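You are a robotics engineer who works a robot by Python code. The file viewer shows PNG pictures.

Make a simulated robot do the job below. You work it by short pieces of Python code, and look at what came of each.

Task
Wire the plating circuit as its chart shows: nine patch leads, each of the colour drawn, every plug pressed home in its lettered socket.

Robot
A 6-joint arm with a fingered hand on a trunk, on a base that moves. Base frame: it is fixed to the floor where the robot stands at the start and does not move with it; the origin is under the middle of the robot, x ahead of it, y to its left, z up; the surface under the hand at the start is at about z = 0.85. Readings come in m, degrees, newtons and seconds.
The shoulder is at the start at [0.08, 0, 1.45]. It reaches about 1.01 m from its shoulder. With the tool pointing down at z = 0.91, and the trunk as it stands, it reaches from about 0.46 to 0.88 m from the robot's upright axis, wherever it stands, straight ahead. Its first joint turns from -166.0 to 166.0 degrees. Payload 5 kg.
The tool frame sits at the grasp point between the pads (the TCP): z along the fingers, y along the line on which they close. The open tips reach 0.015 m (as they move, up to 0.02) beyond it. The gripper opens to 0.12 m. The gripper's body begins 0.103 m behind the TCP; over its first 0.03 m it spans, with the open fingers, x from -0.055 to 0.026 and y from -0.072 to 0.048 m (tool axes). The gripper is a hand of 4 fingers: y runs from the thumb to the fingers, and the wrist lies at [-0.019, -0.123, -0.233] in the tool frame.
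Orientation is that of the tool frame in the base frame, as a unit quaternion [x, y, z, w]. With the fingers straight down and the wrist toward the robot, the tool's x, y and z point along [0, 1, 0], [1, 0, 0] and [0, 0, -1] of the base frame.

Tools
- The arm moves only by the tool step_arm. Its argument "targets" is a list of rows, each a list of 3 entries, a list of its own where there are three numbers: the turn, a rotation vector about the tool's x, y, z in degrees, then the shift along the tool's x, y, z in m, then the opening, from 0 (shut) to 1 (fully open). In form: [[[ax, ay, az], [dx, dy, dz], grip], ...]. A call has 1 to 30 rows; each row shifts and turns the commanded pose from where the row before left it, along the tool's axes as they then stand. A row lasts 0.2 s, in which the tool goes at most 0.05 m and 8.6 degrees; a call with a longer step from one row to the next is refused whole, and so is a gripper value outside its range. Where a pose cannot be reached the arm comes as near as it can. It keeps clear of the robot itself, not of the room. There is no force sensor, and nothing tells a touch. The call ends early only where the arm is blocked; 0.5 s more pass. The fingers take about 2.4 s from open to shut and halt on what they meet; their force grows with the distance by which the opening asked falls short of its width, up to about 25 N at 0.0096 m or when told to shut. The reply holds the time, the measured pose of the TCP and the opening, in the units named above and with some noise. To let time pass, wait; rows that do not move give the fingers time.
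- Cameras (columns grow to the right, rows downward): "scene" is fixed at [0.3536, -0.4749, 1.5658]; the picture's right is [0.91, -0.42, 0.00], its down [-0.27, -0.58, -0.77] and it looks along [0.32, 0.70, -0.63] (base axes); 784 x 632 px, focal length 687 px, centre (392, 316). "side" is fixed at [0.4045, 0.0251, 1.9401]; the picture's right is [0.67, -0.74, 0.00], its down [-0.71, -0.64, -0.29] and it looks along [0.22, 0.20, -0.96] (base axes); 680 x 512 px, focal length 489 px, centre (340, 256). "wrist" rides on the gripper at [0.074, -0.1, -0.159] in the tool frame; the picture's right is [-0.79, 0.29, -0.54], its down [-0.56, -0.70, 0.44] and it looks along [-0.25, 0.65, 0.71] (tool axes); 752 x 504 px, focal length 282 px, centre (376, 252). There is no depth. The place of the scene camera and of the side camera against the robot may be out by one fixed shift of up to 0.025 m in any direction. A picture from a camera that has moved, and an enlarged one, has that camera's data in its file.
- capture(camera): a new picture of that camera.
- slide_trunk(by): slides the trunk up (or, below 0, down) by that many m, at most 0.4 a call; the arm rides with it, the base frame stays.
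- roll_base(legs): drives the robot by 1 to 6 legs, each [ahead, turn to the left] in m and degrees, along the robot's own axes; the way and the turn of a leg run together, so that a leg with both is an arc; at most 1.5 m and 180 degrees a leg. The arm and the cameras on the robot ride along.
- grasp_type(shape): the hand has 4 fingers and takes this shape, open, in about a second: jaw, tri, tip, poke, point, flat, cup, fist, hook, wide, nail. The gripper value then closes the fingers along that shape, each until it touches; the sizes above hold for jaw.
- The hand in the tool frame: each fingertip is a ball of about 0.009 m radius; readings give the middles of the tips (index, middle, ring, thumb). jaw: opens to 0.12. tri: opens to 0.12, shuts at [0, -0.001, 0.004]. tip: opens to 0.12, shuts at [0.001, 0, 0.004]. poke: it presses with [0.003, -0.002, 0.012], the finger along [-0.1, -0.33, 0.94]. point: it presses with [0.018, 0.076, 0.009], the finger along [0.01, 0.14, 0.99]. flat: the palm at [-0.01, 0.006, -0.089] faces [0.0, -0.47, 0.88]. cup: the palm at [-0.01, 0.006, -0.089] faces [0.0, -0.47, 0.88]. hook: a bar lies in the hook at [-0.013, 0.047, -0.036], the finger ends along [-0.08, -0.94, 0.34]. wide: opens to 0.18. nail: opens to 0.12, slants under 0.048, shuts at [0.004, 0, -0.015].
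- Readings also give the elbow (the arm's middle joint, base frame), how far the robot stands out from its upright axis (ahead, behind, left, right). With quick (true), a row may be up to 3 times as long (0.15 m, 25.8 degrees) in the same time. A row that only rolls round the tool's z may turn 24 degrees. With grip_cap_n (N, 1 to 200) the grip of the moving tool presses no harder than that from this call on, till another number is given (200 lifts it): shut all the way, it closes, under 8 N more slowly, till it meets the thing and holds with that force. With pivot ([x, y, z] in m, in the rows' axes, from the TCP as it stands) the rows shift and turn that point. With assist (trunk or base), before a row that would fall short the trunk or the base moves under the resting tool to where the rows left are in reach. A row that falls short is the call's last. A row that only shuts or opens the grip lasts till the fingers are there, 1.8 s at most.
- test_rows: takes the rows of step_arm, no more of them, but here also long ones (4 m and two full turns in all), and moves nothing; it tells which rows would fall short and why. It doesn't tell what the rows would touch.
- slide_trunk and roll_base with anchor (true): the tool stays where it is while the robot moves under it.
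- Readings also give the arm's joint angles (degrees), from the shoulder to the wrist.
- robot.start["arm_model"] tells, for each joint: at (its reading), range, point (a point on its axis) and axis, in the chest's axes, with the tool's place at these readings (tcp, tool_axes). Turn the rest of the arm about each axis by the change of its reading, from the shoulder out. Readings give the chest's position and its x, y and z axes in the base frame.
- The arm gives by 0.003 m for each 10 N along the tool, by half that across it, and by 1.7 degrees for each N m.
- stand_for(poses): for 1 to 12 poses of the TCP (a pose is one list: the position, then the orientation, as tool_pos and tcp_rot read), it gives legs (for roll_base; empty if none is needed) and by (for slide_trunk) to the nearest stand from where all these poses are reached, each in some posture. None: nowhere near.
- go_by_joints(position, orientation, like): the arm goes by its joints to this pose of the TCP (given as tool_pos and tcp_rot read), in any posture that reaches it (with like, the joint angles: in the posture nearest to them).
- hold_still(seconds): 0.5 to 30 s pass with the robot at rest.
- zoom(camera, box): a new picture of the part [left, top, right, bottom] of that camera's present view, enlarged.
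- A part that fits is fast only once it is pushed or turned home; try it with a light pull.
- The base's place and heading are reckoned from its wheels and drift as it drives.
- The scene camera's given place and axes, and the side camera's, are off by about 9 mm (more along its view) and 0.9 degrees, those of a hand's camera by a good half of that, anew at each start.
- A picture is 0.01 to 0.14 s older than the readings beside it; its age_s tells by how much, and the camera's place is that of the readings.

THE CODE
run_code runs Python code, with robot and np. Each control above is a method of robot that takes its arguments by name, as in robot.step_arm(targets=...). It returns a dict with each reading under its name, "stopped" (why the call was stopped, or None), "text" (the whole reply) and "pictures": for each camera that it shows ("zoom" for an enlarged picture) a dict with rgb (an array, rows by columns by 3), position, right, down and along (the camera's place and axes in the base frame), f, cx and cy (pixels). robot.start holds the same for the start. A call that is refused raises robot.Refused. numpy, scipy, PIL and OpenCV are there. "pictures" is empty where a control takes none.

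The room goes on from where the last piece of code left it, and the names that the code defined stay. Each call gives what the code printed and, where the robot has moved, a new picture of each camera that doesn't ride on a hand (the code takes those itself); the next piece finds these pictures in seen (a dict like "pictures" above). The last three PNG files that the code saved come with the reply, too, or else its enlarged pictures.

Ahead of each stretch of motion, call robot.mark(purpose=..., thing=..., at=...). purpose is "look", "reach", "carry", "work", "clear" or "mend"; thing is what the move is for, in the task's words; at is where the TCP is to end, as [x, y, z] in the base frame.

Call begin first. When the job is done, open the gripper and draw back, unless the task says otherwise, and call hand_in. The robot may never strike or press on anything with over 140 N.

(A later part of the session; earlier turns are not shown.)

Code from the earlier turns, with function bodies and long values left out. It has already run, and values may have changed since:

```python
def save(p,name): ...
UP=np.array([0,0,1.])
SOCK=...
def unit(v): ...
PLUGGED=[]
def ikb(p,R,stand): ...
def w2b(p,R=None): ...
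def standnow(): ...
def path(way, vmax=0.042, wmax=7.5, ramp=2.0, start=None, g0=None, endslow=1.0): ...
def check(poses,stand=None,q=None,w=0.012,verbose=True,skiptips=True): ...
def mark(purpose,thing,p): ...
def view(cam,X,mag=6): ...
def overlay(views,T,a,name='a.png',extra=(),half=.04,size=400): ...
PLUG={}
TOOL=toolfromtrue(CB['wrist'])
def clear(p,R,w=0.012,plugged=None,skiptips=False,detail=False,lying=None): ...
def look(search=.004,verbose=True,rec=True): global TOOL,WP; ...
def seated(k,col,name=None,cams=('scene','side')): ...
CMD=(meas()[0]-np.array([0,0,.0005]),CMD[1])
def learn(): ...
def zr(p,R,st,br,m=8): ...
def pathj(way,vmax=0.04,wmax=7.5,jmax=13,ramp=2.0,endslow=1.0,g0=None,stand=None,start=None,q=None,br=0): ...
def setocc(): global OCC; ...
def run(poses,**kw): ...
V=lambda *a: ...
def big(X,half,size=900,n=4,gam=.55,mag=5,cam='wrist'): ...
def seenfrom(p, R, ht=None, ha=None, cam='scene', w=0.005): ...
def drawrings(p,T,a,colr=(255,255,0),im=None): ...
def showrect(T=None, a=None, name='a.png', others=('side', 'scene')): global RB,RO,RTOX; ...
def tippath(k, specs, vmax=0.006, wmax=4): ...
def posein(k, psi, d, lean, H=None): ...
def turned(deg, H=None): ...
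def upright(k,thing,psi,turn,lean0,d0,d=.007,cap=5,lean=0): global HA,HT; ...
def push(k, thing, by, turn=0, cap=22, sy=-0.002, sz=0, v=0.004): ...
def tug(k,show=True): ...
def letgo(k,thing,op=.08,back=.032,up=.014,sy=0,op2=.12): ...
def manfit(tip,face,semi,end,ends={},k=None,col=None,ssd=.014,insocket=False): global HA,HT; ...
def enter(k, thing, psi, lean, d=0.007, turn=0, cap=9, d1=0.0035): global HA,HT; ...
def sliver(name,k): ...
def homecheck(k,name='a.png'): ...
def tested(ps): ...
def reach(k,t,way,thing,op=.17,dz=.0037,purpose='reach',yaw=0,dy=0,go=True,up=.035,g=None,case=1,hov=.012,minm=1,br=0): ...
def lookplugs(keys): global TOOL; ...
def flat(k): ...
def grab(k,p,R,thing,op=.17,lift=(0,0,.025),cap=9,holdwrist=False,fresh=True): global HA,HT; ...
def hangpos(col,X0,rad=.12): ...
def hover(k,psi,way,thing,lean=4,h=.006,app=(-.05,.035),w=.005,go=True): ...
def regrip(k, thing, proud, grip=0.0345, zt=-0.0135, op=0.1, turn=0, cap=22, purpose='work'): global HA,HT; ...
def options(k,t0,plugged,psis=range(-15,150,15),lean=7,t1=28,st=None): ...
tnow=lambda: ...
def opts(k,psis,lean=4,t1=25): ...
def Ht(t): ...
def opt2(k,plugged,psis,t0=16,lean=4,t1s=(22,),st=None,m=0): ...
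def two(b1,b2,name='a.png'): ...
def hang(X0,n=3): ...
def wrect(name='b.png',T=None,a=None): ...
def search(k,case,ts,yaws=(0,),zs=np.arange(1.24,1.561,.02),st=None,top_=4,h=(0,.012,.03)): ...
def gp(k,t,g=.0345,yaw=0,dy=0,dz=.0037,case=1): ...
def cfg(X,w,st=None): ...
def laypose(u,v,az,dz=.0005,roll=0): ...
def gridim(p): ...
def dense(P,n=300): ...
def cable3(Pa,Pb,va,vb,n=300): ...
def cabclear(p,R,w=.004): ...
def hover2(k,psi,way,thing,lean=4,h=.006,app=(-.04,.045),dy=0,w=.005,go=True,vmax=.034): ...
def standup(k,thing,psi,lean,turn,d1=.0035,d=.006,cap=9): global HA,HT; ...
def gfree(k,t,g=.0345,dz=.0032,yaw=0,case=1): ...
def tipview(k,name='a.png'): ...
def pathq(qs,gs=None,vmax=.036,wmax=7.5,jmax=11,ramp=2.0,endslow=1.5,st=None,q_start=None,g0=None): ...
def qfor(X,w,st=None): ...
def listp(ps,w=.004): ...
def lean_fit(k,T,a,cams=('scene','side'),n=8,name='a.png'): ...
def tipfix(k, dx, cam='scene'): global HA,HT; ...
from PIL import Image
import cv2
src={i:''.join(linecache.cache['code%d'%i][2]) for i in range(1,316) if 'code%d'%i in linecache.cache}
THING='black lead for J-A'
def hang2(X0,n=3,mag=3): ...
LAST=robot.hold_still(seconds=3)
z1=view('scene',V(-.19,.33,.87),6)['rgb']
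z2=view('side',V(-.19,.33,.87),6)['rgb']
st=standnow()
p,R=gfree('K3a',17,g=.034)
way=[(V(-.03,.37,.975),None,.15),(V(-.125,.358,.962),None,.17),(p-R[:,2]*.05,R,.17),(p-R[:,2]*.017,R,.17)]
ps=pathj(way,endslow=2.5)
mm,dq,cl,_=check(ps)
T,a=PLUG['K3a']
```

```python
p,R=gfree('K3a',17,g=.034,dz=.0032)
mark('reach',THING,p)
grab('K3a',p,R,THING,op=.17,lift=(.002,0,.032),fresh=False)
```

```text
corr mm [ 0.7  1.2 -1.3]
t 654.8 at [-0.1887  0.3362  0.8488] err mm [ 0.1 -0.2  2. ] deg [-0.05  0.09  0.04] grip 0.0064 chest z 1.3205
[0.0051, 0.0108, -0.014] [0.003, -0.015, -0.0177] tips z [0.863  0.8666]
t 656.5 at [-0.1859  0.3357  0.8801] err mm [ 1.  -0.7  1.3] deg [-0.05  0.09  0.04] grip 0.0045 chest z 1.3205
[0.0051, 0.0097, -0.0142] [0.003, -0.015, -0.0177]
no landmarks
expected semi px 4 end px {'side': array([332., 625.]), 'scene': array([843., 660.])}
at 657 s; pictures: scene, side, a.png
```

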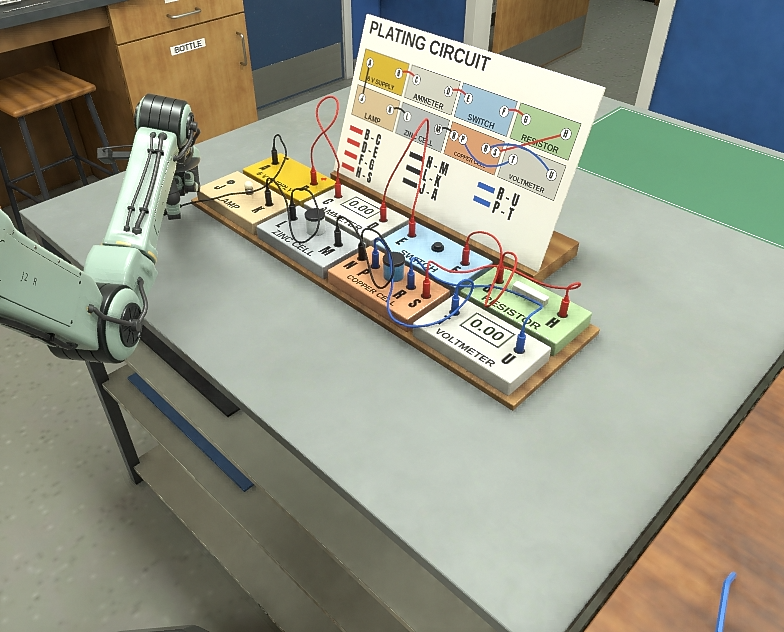

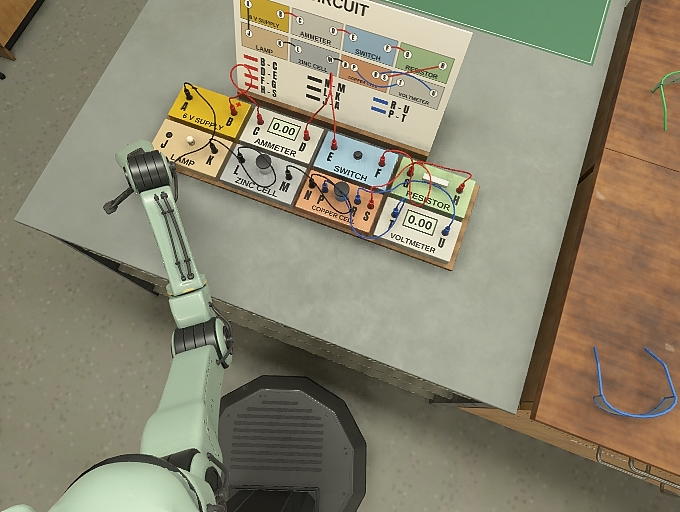

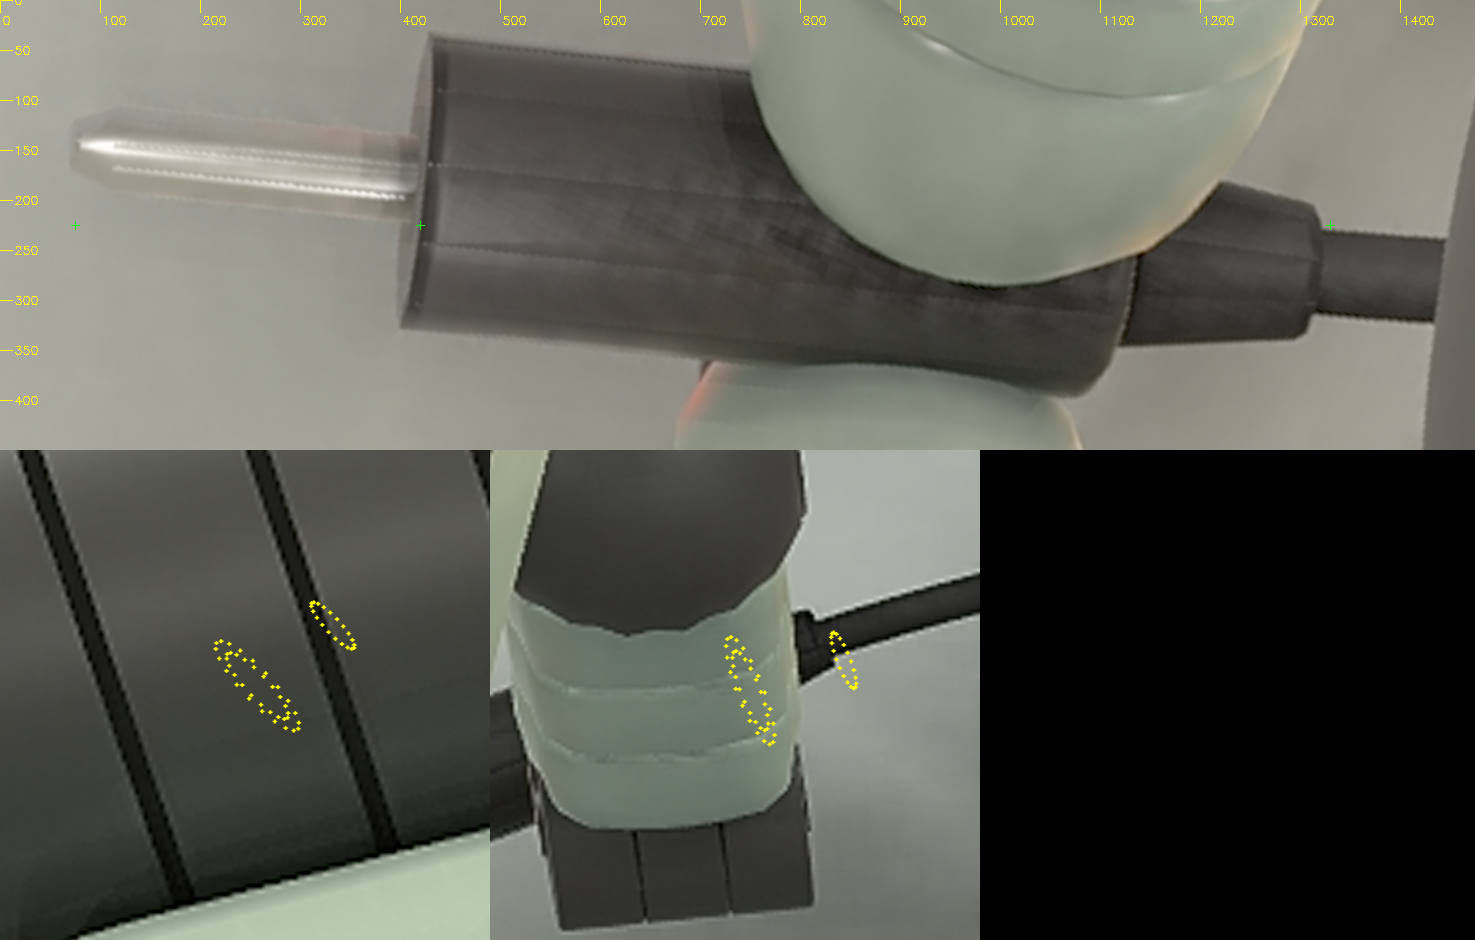

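```python
manfit((70,143),(416,180),11,(1314,272),{})
PLUG.pop('K3a',None)
opts('J',(50,55,60,65),lean=6,t1=26)
way=[(V(-.16,.342,.935),None,0)]
ps=hover2('J',58,way,THING,lean=6,app=(-.03,.05),go=False)
print(np.round([a_+b_@V(.076,-.112,-.168) for a_,b_,_ in ps],3)[::2]);listp(ps[::3])
```

```text
res max 0.2 [] in hand [ 0.036  -0.0065 -0.0029] [ 0.9481 -0.1134  0.297 ] t=17.4 tips [12.4 13.3] sd [0.5 0.3 0.8] 
50 [(0.0209, 'mod', 'thumb'), (0.0276, 'lamp', 'thumb')] [(0.0291, 'lamp', 'thumb'), (0.0299, 'table', 'cam')] 46 46
55 [(0.0209, 'mod', 'thumb'), (0.0248, 'lamp', 'thumb')] [(0.0262, 'lamp', 'thumb'), (0.0299, 'table', 'cam')] 51 51
60 [(0.0209, 'mod', 'thumb'), (0.0221, 'lamp', 'thumb')] [(0.0232, 'lamp', 'thumb'), (0.0299, 'table', 'cam')] 56 56
65 [(0.0194, 'lamp', 'thumb'), (0.0209, 'mod', 'thumb')] [(0.0204, 'lamp', 'thumb'), (0.0299, 'table', 'cam')] 59 59
rows 16 margin 32 maxdq 8 elbow z 0.97 clear (0.0259, 'lamp', 'thumb', 15) q_end [-31.  32.   0.  70. -59. -49. -10.]
0 [-0.219  0.351  0.887] (0.0358, 'mod', 'ring') {}
1 [-0.216  0.353  0.897] (0.0494, 'mod', 'ring') {}
2 [-0.207  0.356  0.91 ] (0.0676, 'table', 'thumb') {}
3 [-0.196  0.358  0.922] (0.0731, 'mod', 'index') {}
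4 [-0.18   0.361  0.931] (0.0749, 'mod', 'index') {}
5 [-0.158  0.365  0.939] (0.0753, 'mod', 'index') {}
6 [-0.133  0.367  0.946] (0.0767, 'mod', 'thumb') {}
7 [-0.109  0.369  0.951] (0.0798, 'mod', 'thumb') {}
8 [-0.09   0.369  0.952] (0.0808, 'mod', 'thumb') {}
9 [-0.077  0.365  0.948] (0.0743, 'lamp', 'thumb') {}
10 [-0.069  0.359  0.938] (0.063, 'lamp', 'thumb') {}
11 [-0.062  0.352  0.927] (0.0511, 'lamp', 'thumb') {}
12 [-0.058  0.347  0.915] (0.0397, 'lamp', 'thumb') {}
13 [-0.056  0.345  0.905] (0.0314, 'lamp', 'thumb') {}
14 [-0.055  0.345  0.899] (0.0273, 'lamp', 'thumb') {}
15 [-0.055  0.345  0.896] (0.0261, 'lamp', 'thumb') {}
[[-0.311  0.281  1.051]
 [-0.335  0.291  1.051]
 [-0.341  0.313  1.04 ]
 [-0.316  0.341  1.023]
 [-0.284  0.36   0.998]
 [-0.267  0.357  0.964]
 [-0.257  0.346  0.932]
 [-0.254  0.344  0.915]]
0 [-0.186  0.337  0.883] [-19  28   0  92  12 -83 -15] az 152 el -16 (0.0358, 'mod', 'ring')
1 [-0.164  0.341  0.93 ] [-24  25   0 101  -5 -75 -15] az 144 el -33 (0.0731, 'mod', 'index')
2 [-0.108  0.35   0.966] [-29  28   0  94 -27 -65 -14] az 133 el -54 (0.0767, 'mod', 'thumb')
3 [-0.059  0.353  0.977] [-31  32   0  81 -47 -56 -14] az 127 el -73 (0.0743, 'lamp', 'thumb')
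4 [-0.042  0.34   0.947] [-31  32   0  73 -57 -51 -13] az 150 el -84 (0.0397, 'lamp', 'thumb')
5 [-0.039  0.338  0.929] [-31  32   0  70 -59 -49 -10] az 148 el -84 (0.0261, 'lamp', 'thumb')
at 657 s; pictures: none, as the robot has not moved
```

```python
hover2('J',58,way,THING,lean=6,app=(-.03,.05));save(WP,'b.png')
```

```text
rows 16 margin 32 maxdq 8 elbow z 0.97 clear (0.0259, 'lamp', 'thumb', 15) q_end [-31.  32.   0.  70. -59. -49. -10.]
t 660.0 at [-0.0392  0.3381  0.93  ] err mm [ 0.  -0.1  1.1] deg [-0.45  0.23 -0.06] grip 0.0044 chest z 1.3205
sockets - chart 29 / 29 res 0.16 cam shift [0.79 1.64 1.47] [-0.1  -0.03  0.  ] sd [0.69 0.68 0.81]
expected semi px 11 end px {'side': array([216., 626.]), 'scene': array([730., 590.])}
at 660 s; pictures: scene, side, a.png, b.png
```

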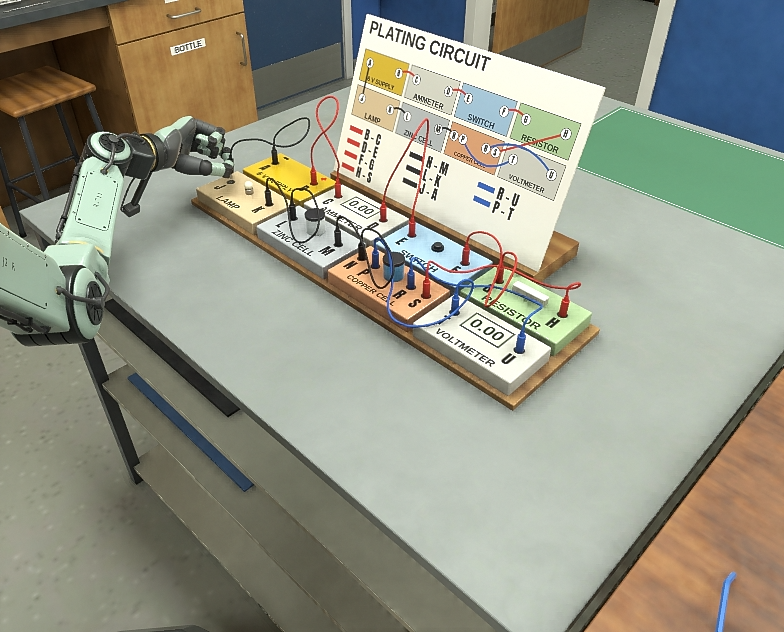

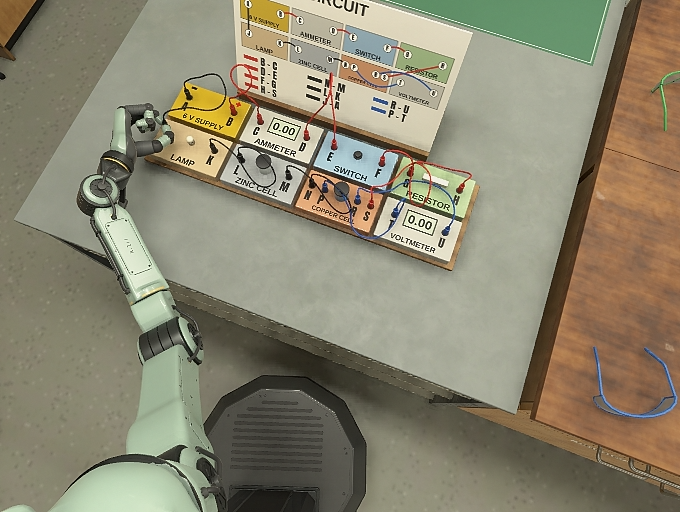

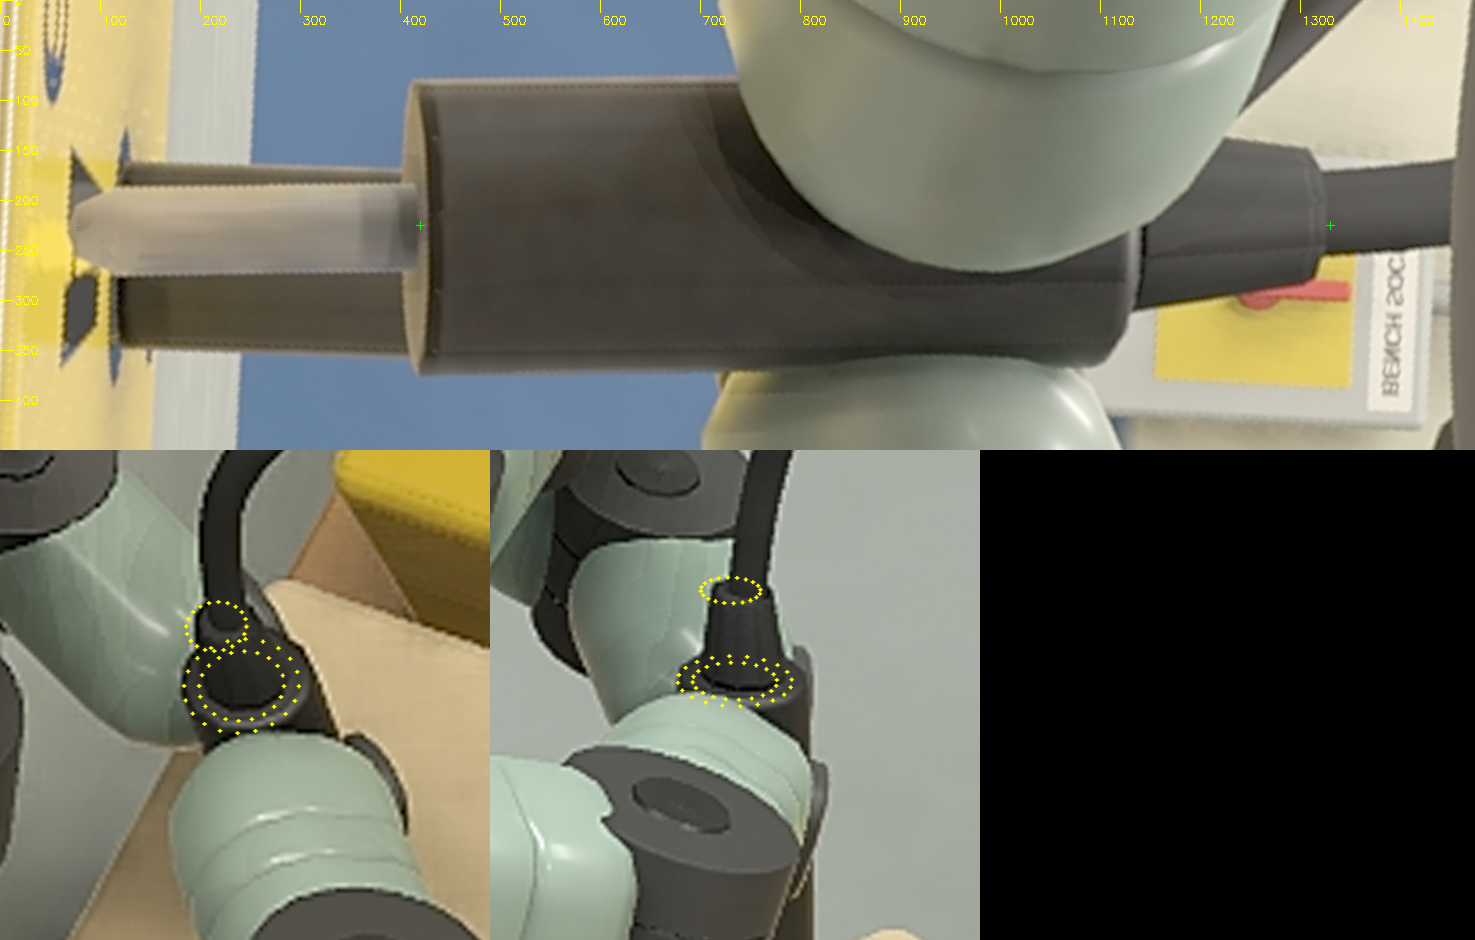

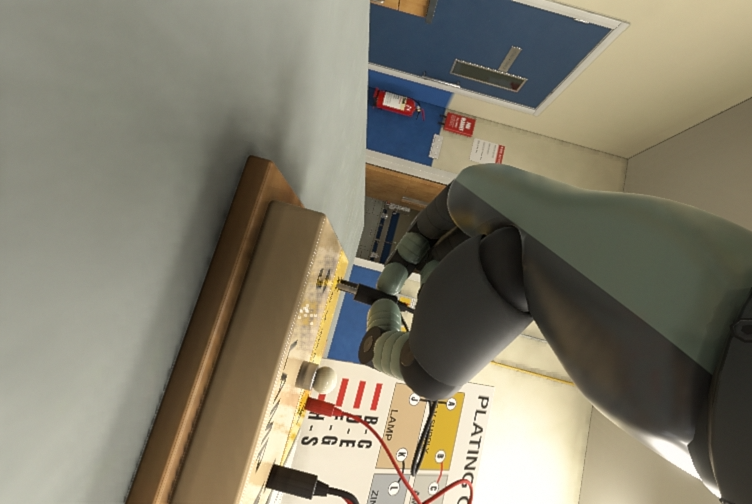

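```python
manfit((71,231),(416,226),13,(1320,213),{'side':(223,622),'scene':(741,590)},k='J',col='K')
OCC=None;tipview('J')
```

```text
res max 1.5 [16, 24] in hand [ 0.0362 -0.0065 -0.0033] [ 0.956  -0.1134  0.2706] t=15.8 tips [12.5 12. ] sd [0.4 0.1 0.1] ('rel', array([ 0.03, -0.82,  6.92]), 'lean', array([-6.5,  3.7]))
at 660 s; pictures: a.png
```

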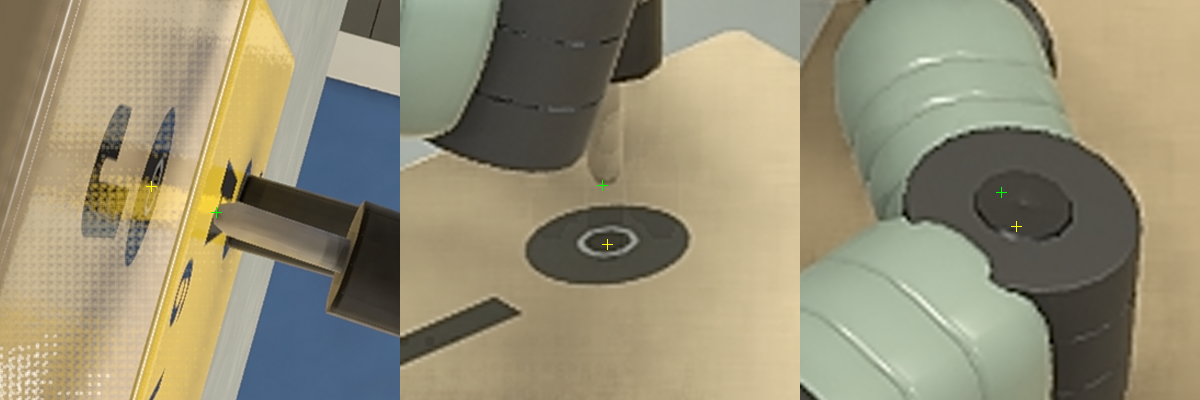

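```python
tipfix('J',1.5)
print(clear(*posein('J',58,.0165,0,turned(25-tnow())),.004,detail=True))
enter('J',THING,58,7,d=.006,turn=23-tnow(),d1=.0035)
```

```text
shift mm 0.18 rel [ 0.21 -0.82  6.91] t 15.9
[(0.008, 'mod', 'thumb'), (0.025, 'lamp', 'thumb'), (0.0271, 'table', 'cam'), (0.033, 'board', 'thumb')]
rows 7 margin 53 maxdq 1 elbow z 0.99 clear (0.0171, 'mod', 'thumb', 6) q_end [-31.  31.   0.  69. -61. -48.  -8.]
t 661.6 at [-0.0436  0.3427  0.9181] err mm [-0.4  1.3  1.7] deg [-0.16 -0.13  0.15] grip 0.0041 chest z 1.3208
give mm 0.6 [0.0051, 0.0097, -0.0142] [0.0026, -0.0151, -0.0168]
sockets - chart 30 / 30 res 0.23 cam shift [-0.33  1.16  1.13] [ 0.03 -0.09 -0.02] sd [0.63 0.66 0.7 ]
rel if unslipped [-0.14  0.71 -4.76] [-0.   0.3]
expected semi px -8 end px {'side': array([206., 634.]), 'scene': array([718., 592.])}
at 662 s; pictures: scene, side, a.png
```

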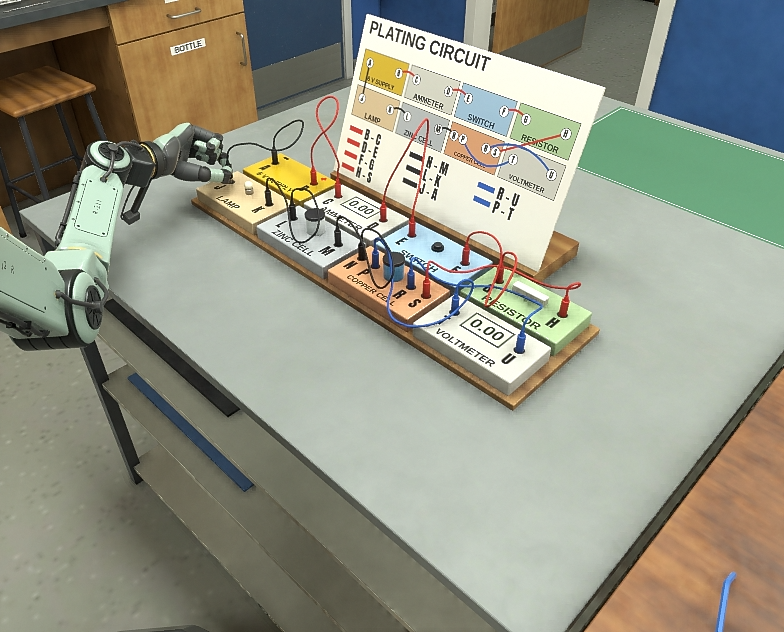

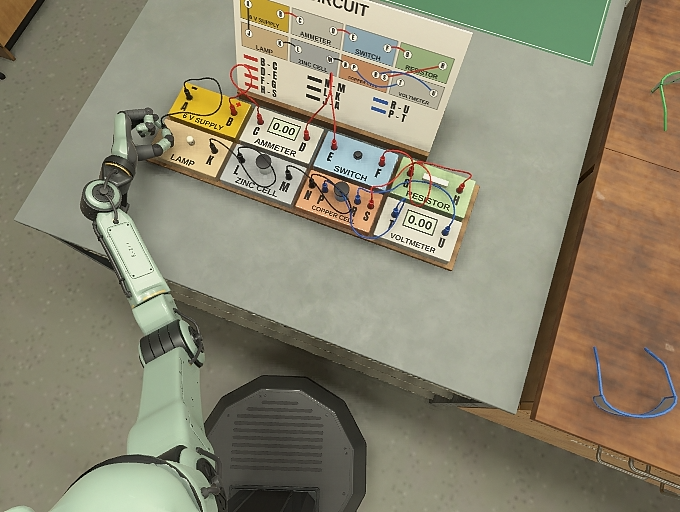

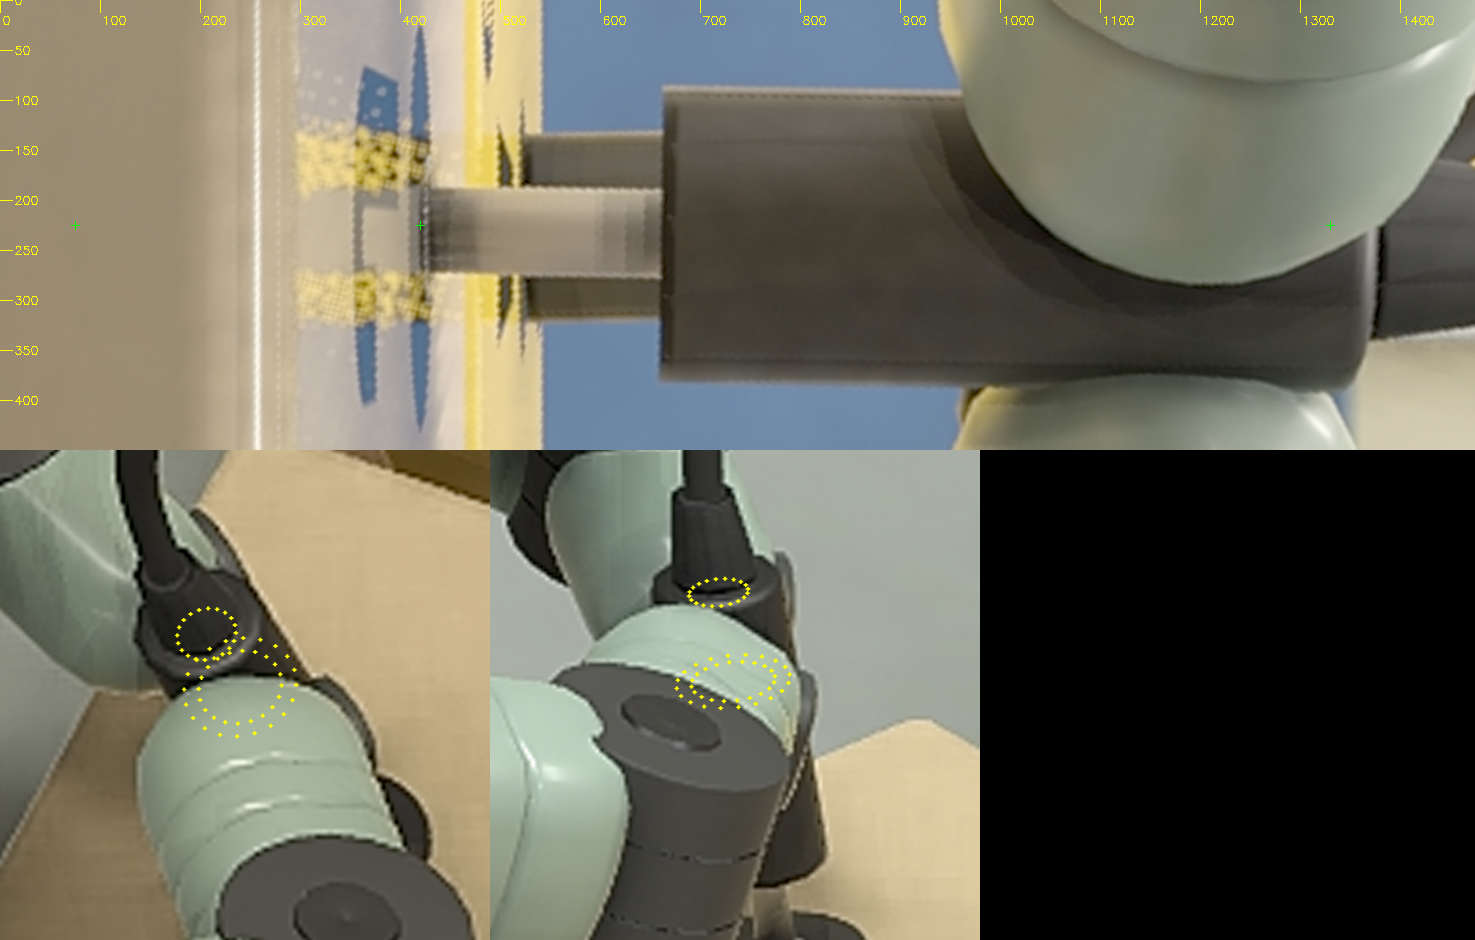

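```python
push('J',THING,.016,turn=2,sy=-.0014,sz=0)
look();showrect(SOCK['J']-UP*.0138,-UP)
```

```text
rows 7 margin 52 maxdq 1 elbow z 0.99 clear (0.0015, 'mod', 'thumb', 6) q_end [-31.  31.   0.  67. -59. -47.  -7.]
cam [(0.0225, 'table', 'cam')]
t 663.4 at [-0.0439  0.3394  0.9084] err mm [ 0.1 -0.8  8.4] deg [-0.05 -0.27  0.12] grip 0.0026 chest z 1.3197
give mm 6.7 [0.0053, 0.0096, -0.0151] [0.0019, -0.0133, -0.0159]
sockets - chart 27 / 27 res 0.16 cam shift [0.4  0.4  1.86] [-0.03 -0.04  0.1 ] sd [0.69 0.67 0.72]
expected semi px -4 end px {'side': array([206., 634.]), 'scene': array([718., 592.])}
at 663 s; pictures: scene, side, a.png
```

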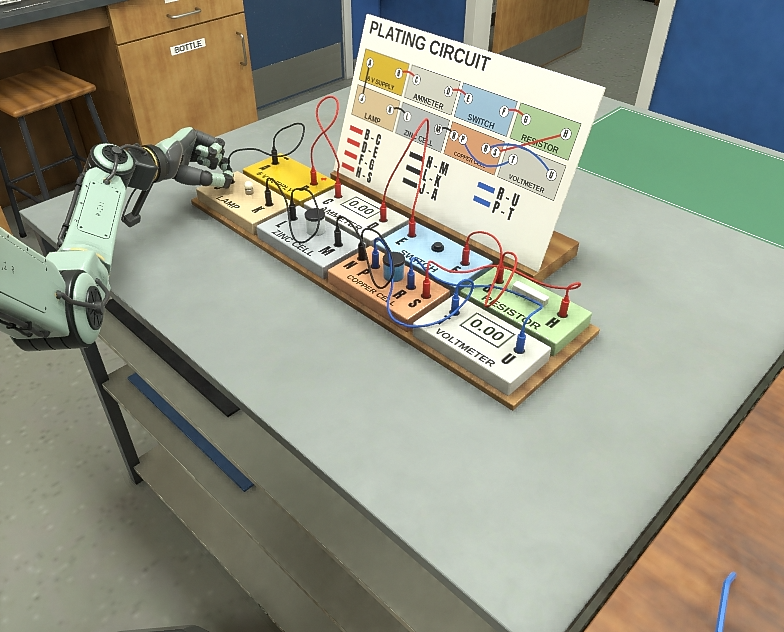

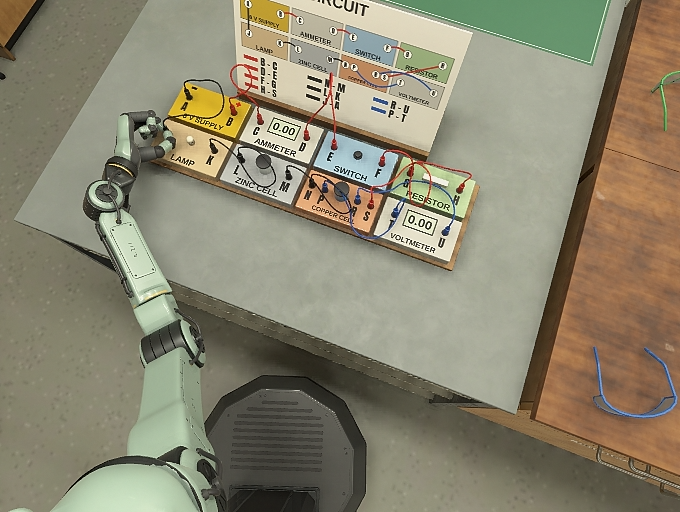

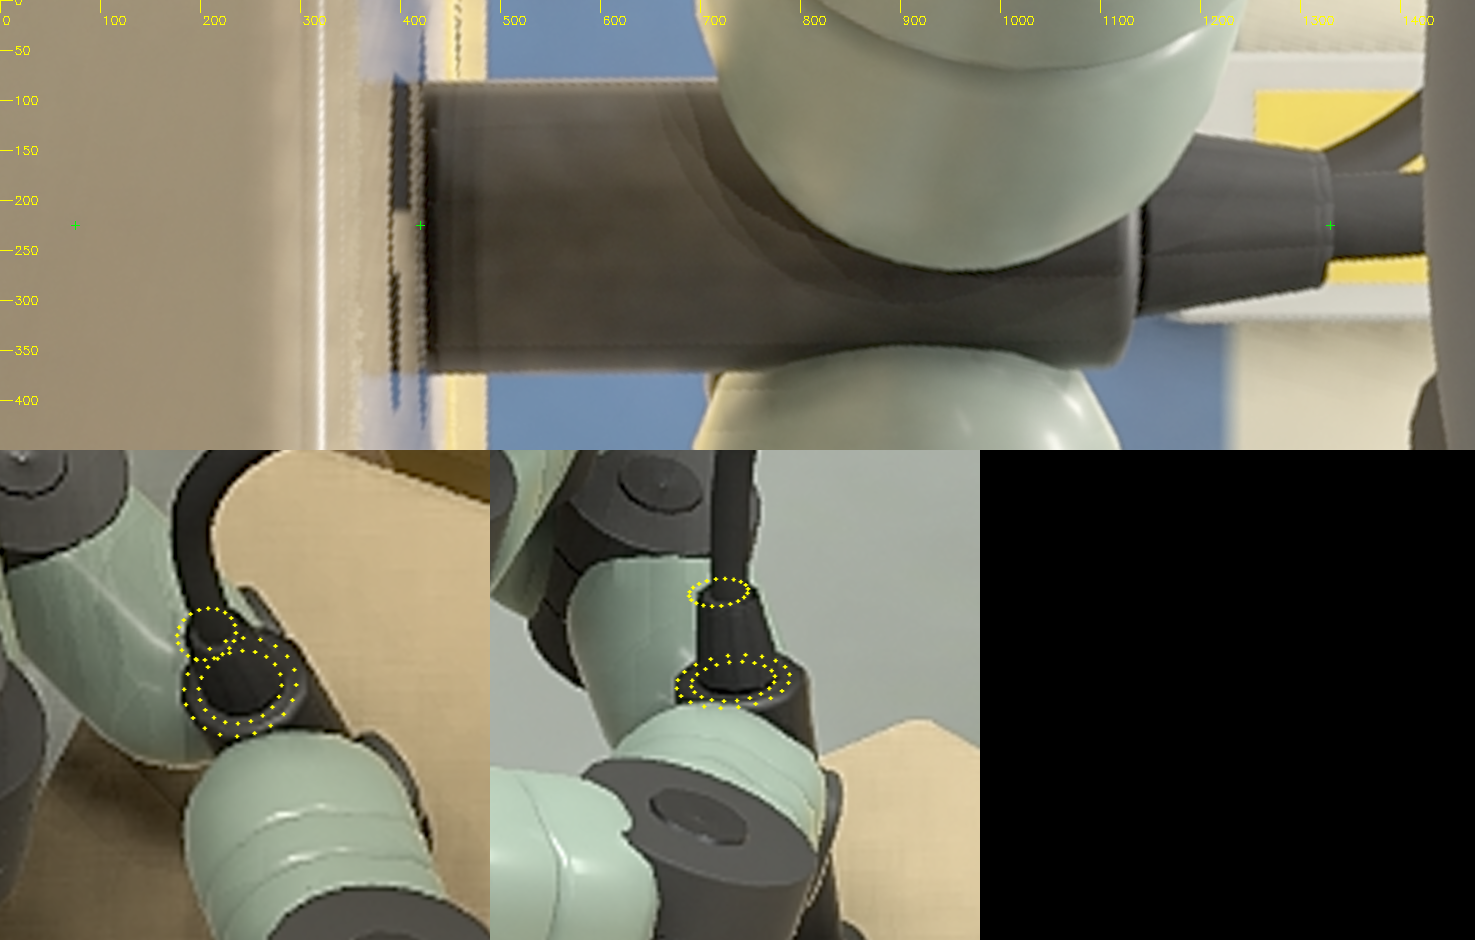

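```python
tug('J',show=False);homecheck('J')
OCC=None
z1=view('scene',V(-.02,.33,.92),4)['rgb'];z2=view('side',V(-.02,.33,.92),4)['rgb']
Image.fromarray(np.hstack([cv2.resize(z1,(744,600)),cv2.resize(z2,(797,600))])).save('b.png')
```

```text
t 664.6 at [-0.0434  0.3403  0.9073] err mm [ 0.6  0.  -1.9] deg [-0.2   0.15  0.21] grip 0.0026 chest z 1.3197
hand rose mm -1.1 [0.0053, 0.0096, -0.0151] [0.0034, -0.0141, -0.0159]
sockets - chart 27 / 27 res 0.16 cam shift [0.07 0.75 1.07] [-0.03  0.03 -0.  ] sd [0.69 0.67 0.72]
expected semi px -6 end px {}
at 665 s; pictures: scene, side, a.png, b.png
```

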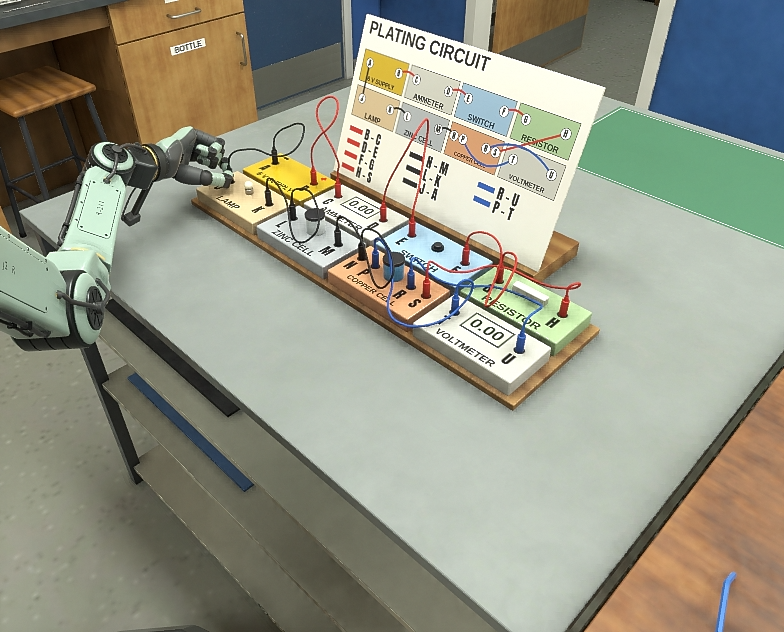

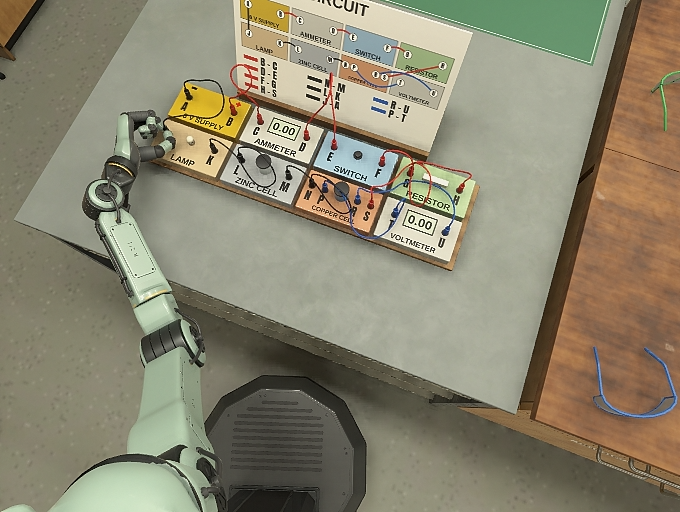

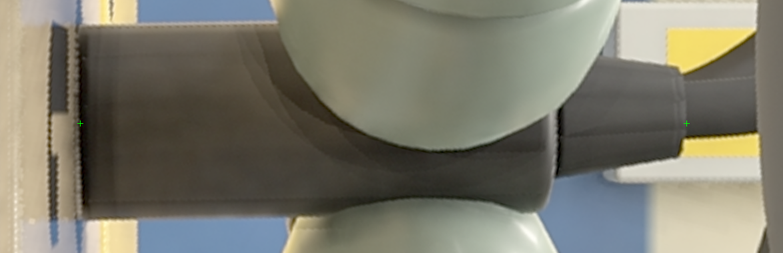

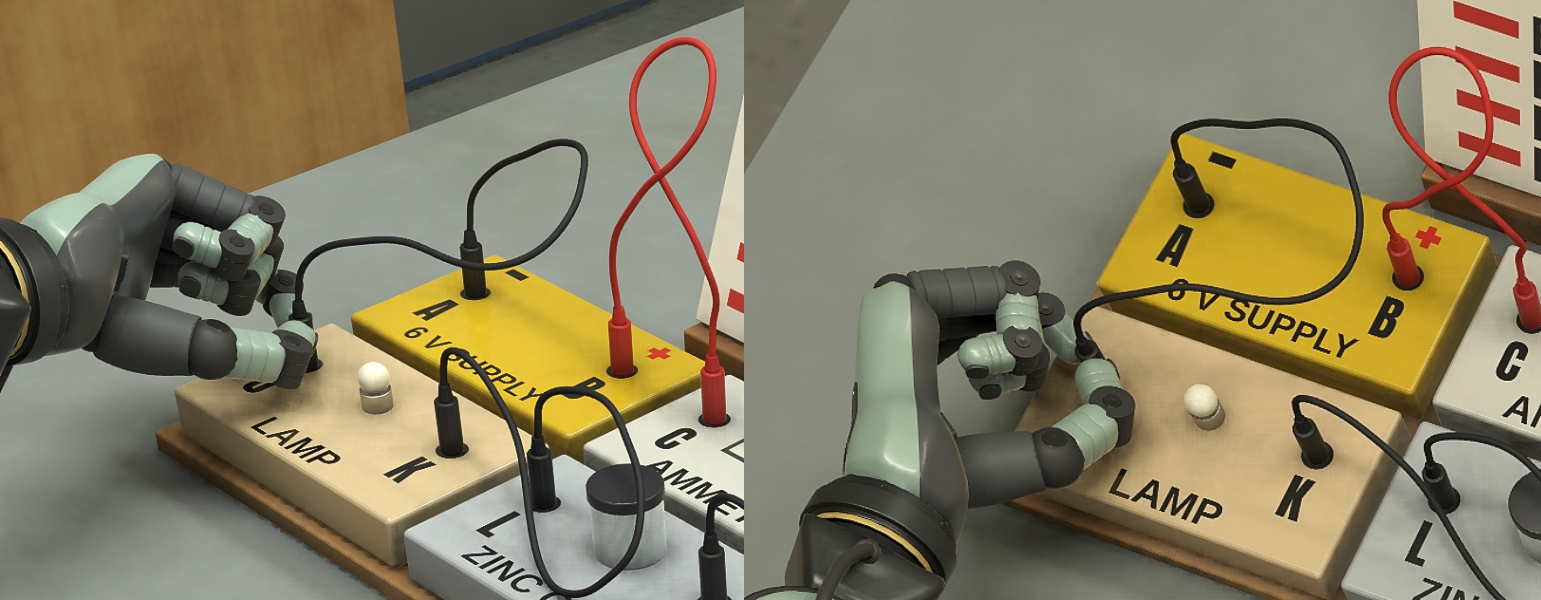

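```python
cp,cR=w2b(*CMD);y=unit(np.r_[cR[:2,1],0]);hd=-np.cross(-UP,y)
PLUGGED.append('J')
way=[(cp+hd*.017+UP*.013,cR,.09),(cp+hd*.04+UP*.036,cR,.13),(V(-.125,.385,1.005),cR,.5),(V(-.17,.40,1.07),cR,1.)]
ps=[(cp,cR,.09)]+path(way,start=(cp,cR),g0=.09,vmax=.02)
mm,dq,cl,_=check(ps[1:],w=.004,skiptips=False)
for a_,b_,g_ in ps: print(np.round(a_,3),round(g_,2),clear(a_,b_,round(max(.004,g_*.12),3)))
assert mm>4 and len(ps)<=30
mark('clear',THING,ps[-1][0]);run(ps);print(LAST['grip_width'])
```

```text
rows 15 margin 43 maxdq 2 elbow z 0.99 clear (-0.0, 'pJ', 'thumb', 0) q_end [-44.  35.   0.  90. -55. -72. -25.]
[-0.044  0.34   0.909] 0.09 (-0.0021, 'pJ', 'thumb')
[-0.048  0.343  0.912] 0.09 (-0.0, 'pJ', 'thumb')
[-0.058  0.349  0.922] 0.09 (0.0095, 'pJ', 'thumb')
[-0.07   0.357  0.935] 0.11 (0.0244, 'pJ', 'thumb')
[-0.081  0.363  0.949] 0.16 (0.0406, 'pJ', 'thumb')
[-0.092  0.369  0.962] 0.24 (0.0581, 'pJ', 'thumb')
[-0.103  0.375  0.976] 0.32 (0.0768, 'pJ', 'thumb')
[-0.114  0.38   0.99 ] 0.41 (0.0956, 'pJ', 'thumb')
[-0.124  0.385  1.004] 0.49 (0.1132, 'pJ', 'thumb')
[-0.133  0.388  1.016] 0.58 (0.1287, 'pJ', 'thumb')
[-0.141  0.391  1.027] 0.66 (0.1436, 'pJ', 'thumb')
[-0.149  0.394  1.038] 0.74 (0.1582, 'pJ', 'thumb')
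[-0.156  0.396  1.049] 0.83 (0.1695, 'table', 'cam')
[-0.163  0.398  1.059] 0.91 (0.1803, 'table', 'cam')
[-0.168  0.4    1.067] 0.98 (0.1884, 'table', 'cam')
[-0.17  0.4   1.07] 1.0 (0.1913, 'table', 'cam')
t 669.1 at [-0.1698  0.3997  1.0704] err mm [ 0.2 -0.3  0.4] deg [-0.31  0.14  0.13] grip 0.068 chest z 1.3198
0.068
at 669 s; pictures: scene, side
```

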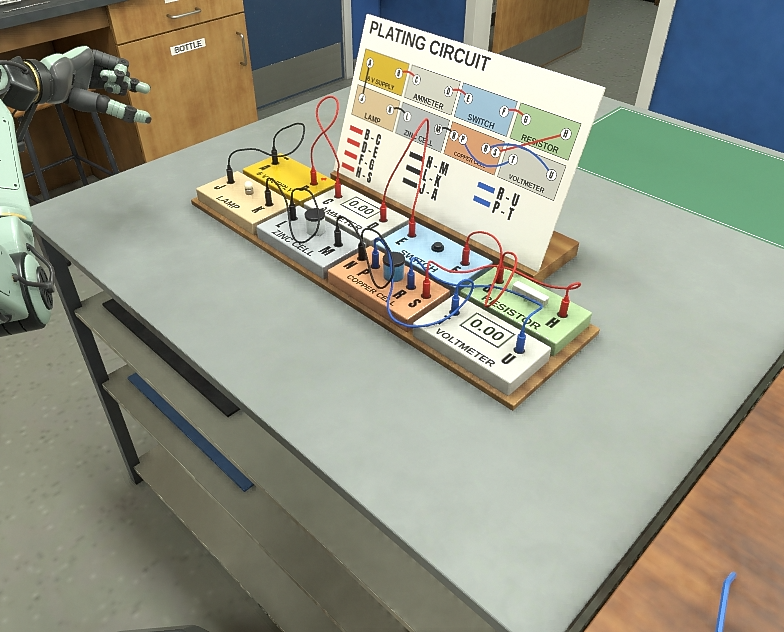

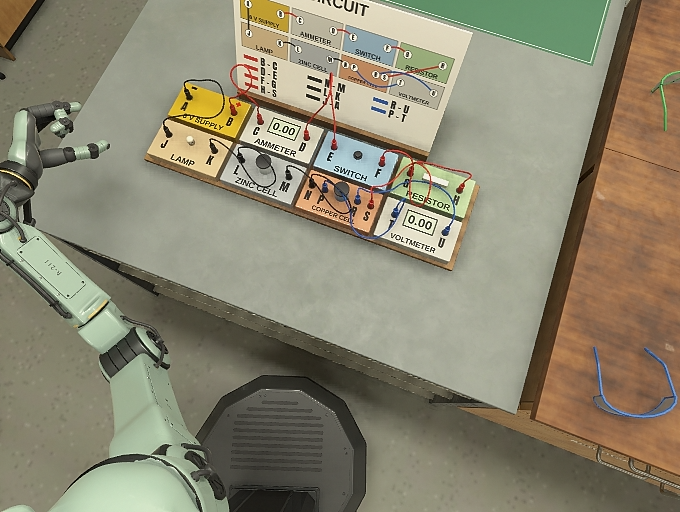

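```python
LAST=robot.hold_still(seconds=2);print(LAST['grip_width'])
OCC=None
COL={}
for k in 'BCDEFGHS': COL[k]='R'
for k in 'NMLKJA': COL[k]='K'
for k in 'RUPT': COL[k]='B'
for k in 'ABCDEFGHJKLMNPRSTU': seated(k,COL[k])
tiles=[]
for k in 'ABCDEFGHJKLMNPRSTU':
    im=big(SOCK[k]+UP*.016,.028,260,n=2,gam=.8,mag=6,cam='scene')['rgb'].copy();im=np.ascontiguousarray(im.astype(np.uint8));cv2.putText(im,k,(6,28),0,1,(255,255,0),2);tiles.append(im)
Image.fromarray(np.vstack([np.hstack(tiles[i*6:i*6+6]) for i in range(3)])).save('a.png')
z=robot.zoom(camera='scene',box=[320,10,620,280])['pictures']['zoom']['rgb'];Image.fromarray(cv2.resize(z,None,fx=1.5,fy=1.5,interpolation=cv2.INTER_CUBIC)).save('b.png')
z1=robot.zoom(camera='side',box=[140,55,330,215])['pictures']['zoom']['rgb'];z2=robot.zoom(camera='side',box=[295,120,485,280])['pictures']['zoom']['rgb']
Image.fromarray(cv2.resize(np.hstack([z1,z2]),None,fx=1.3,fy=1.3,interpolation=cv2.INTER_CUBIC)).save('c.png')
```

```text
0.109
A depth mm 13.7 off [0.2 0.5] lean [0.1 1.5] E 47
B depth mm 13.6 off [-0.1  0.1] lean [0.1 1.4] E -10
C depth mm 13.5 off [-0.1 -0.1] lean [-0.2  0.4] E 38
D depth mm 13.3 off [-0.2 -0.3] lean [0.3 0.2] E 43
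E depth mm 13.8 off [-0.   0.1] lean [-0.2  0.3] E 32
F depth mm 13.6 off [-0.1 -0.2] lean [-0.9 -0.5] E 34
G depth mm 13.5 off [-0.   0.1] lean [-0.1  0.4] E 13
H depth mm 13.8 off [0. 0.] lean [-0.3  0.5] E 13
J depth mm 12.4 off [0.2 0.3] lean [0.2 2.5] E 50
K depth mm 14.0 off [0.2 0.2] lean [0.3 0.4] E 49
L depth mm 14.0 off [ 0.2 -0.2] lean [-0.  -0.3] E 35
M depth mm 13.9 off [-0.  -0.1] lean [-0.4 -0.7] E 46
N depth mm 13.8 off [0.5 0.5] lean [0.5 1. ] E 31
P depth mm 14.1 off [1.7 0.8] lean [2.  1.6] E -8
R depth mm 13.9 off [-0.7  0.3] lean [-0.1  0.3] E -6
S depth mm 13.8 off [0.1 0.1] lean [0.6 0.7] E 35
T depth mm 13.8 off [2.4 1.5] lean [3.  1.9] E 8
U depth mm 13.7 off [0.7 0.3] lean [1.  0.8] E 12
at 695 s; pictures: scene, side, a.png, b.png, c.png
```

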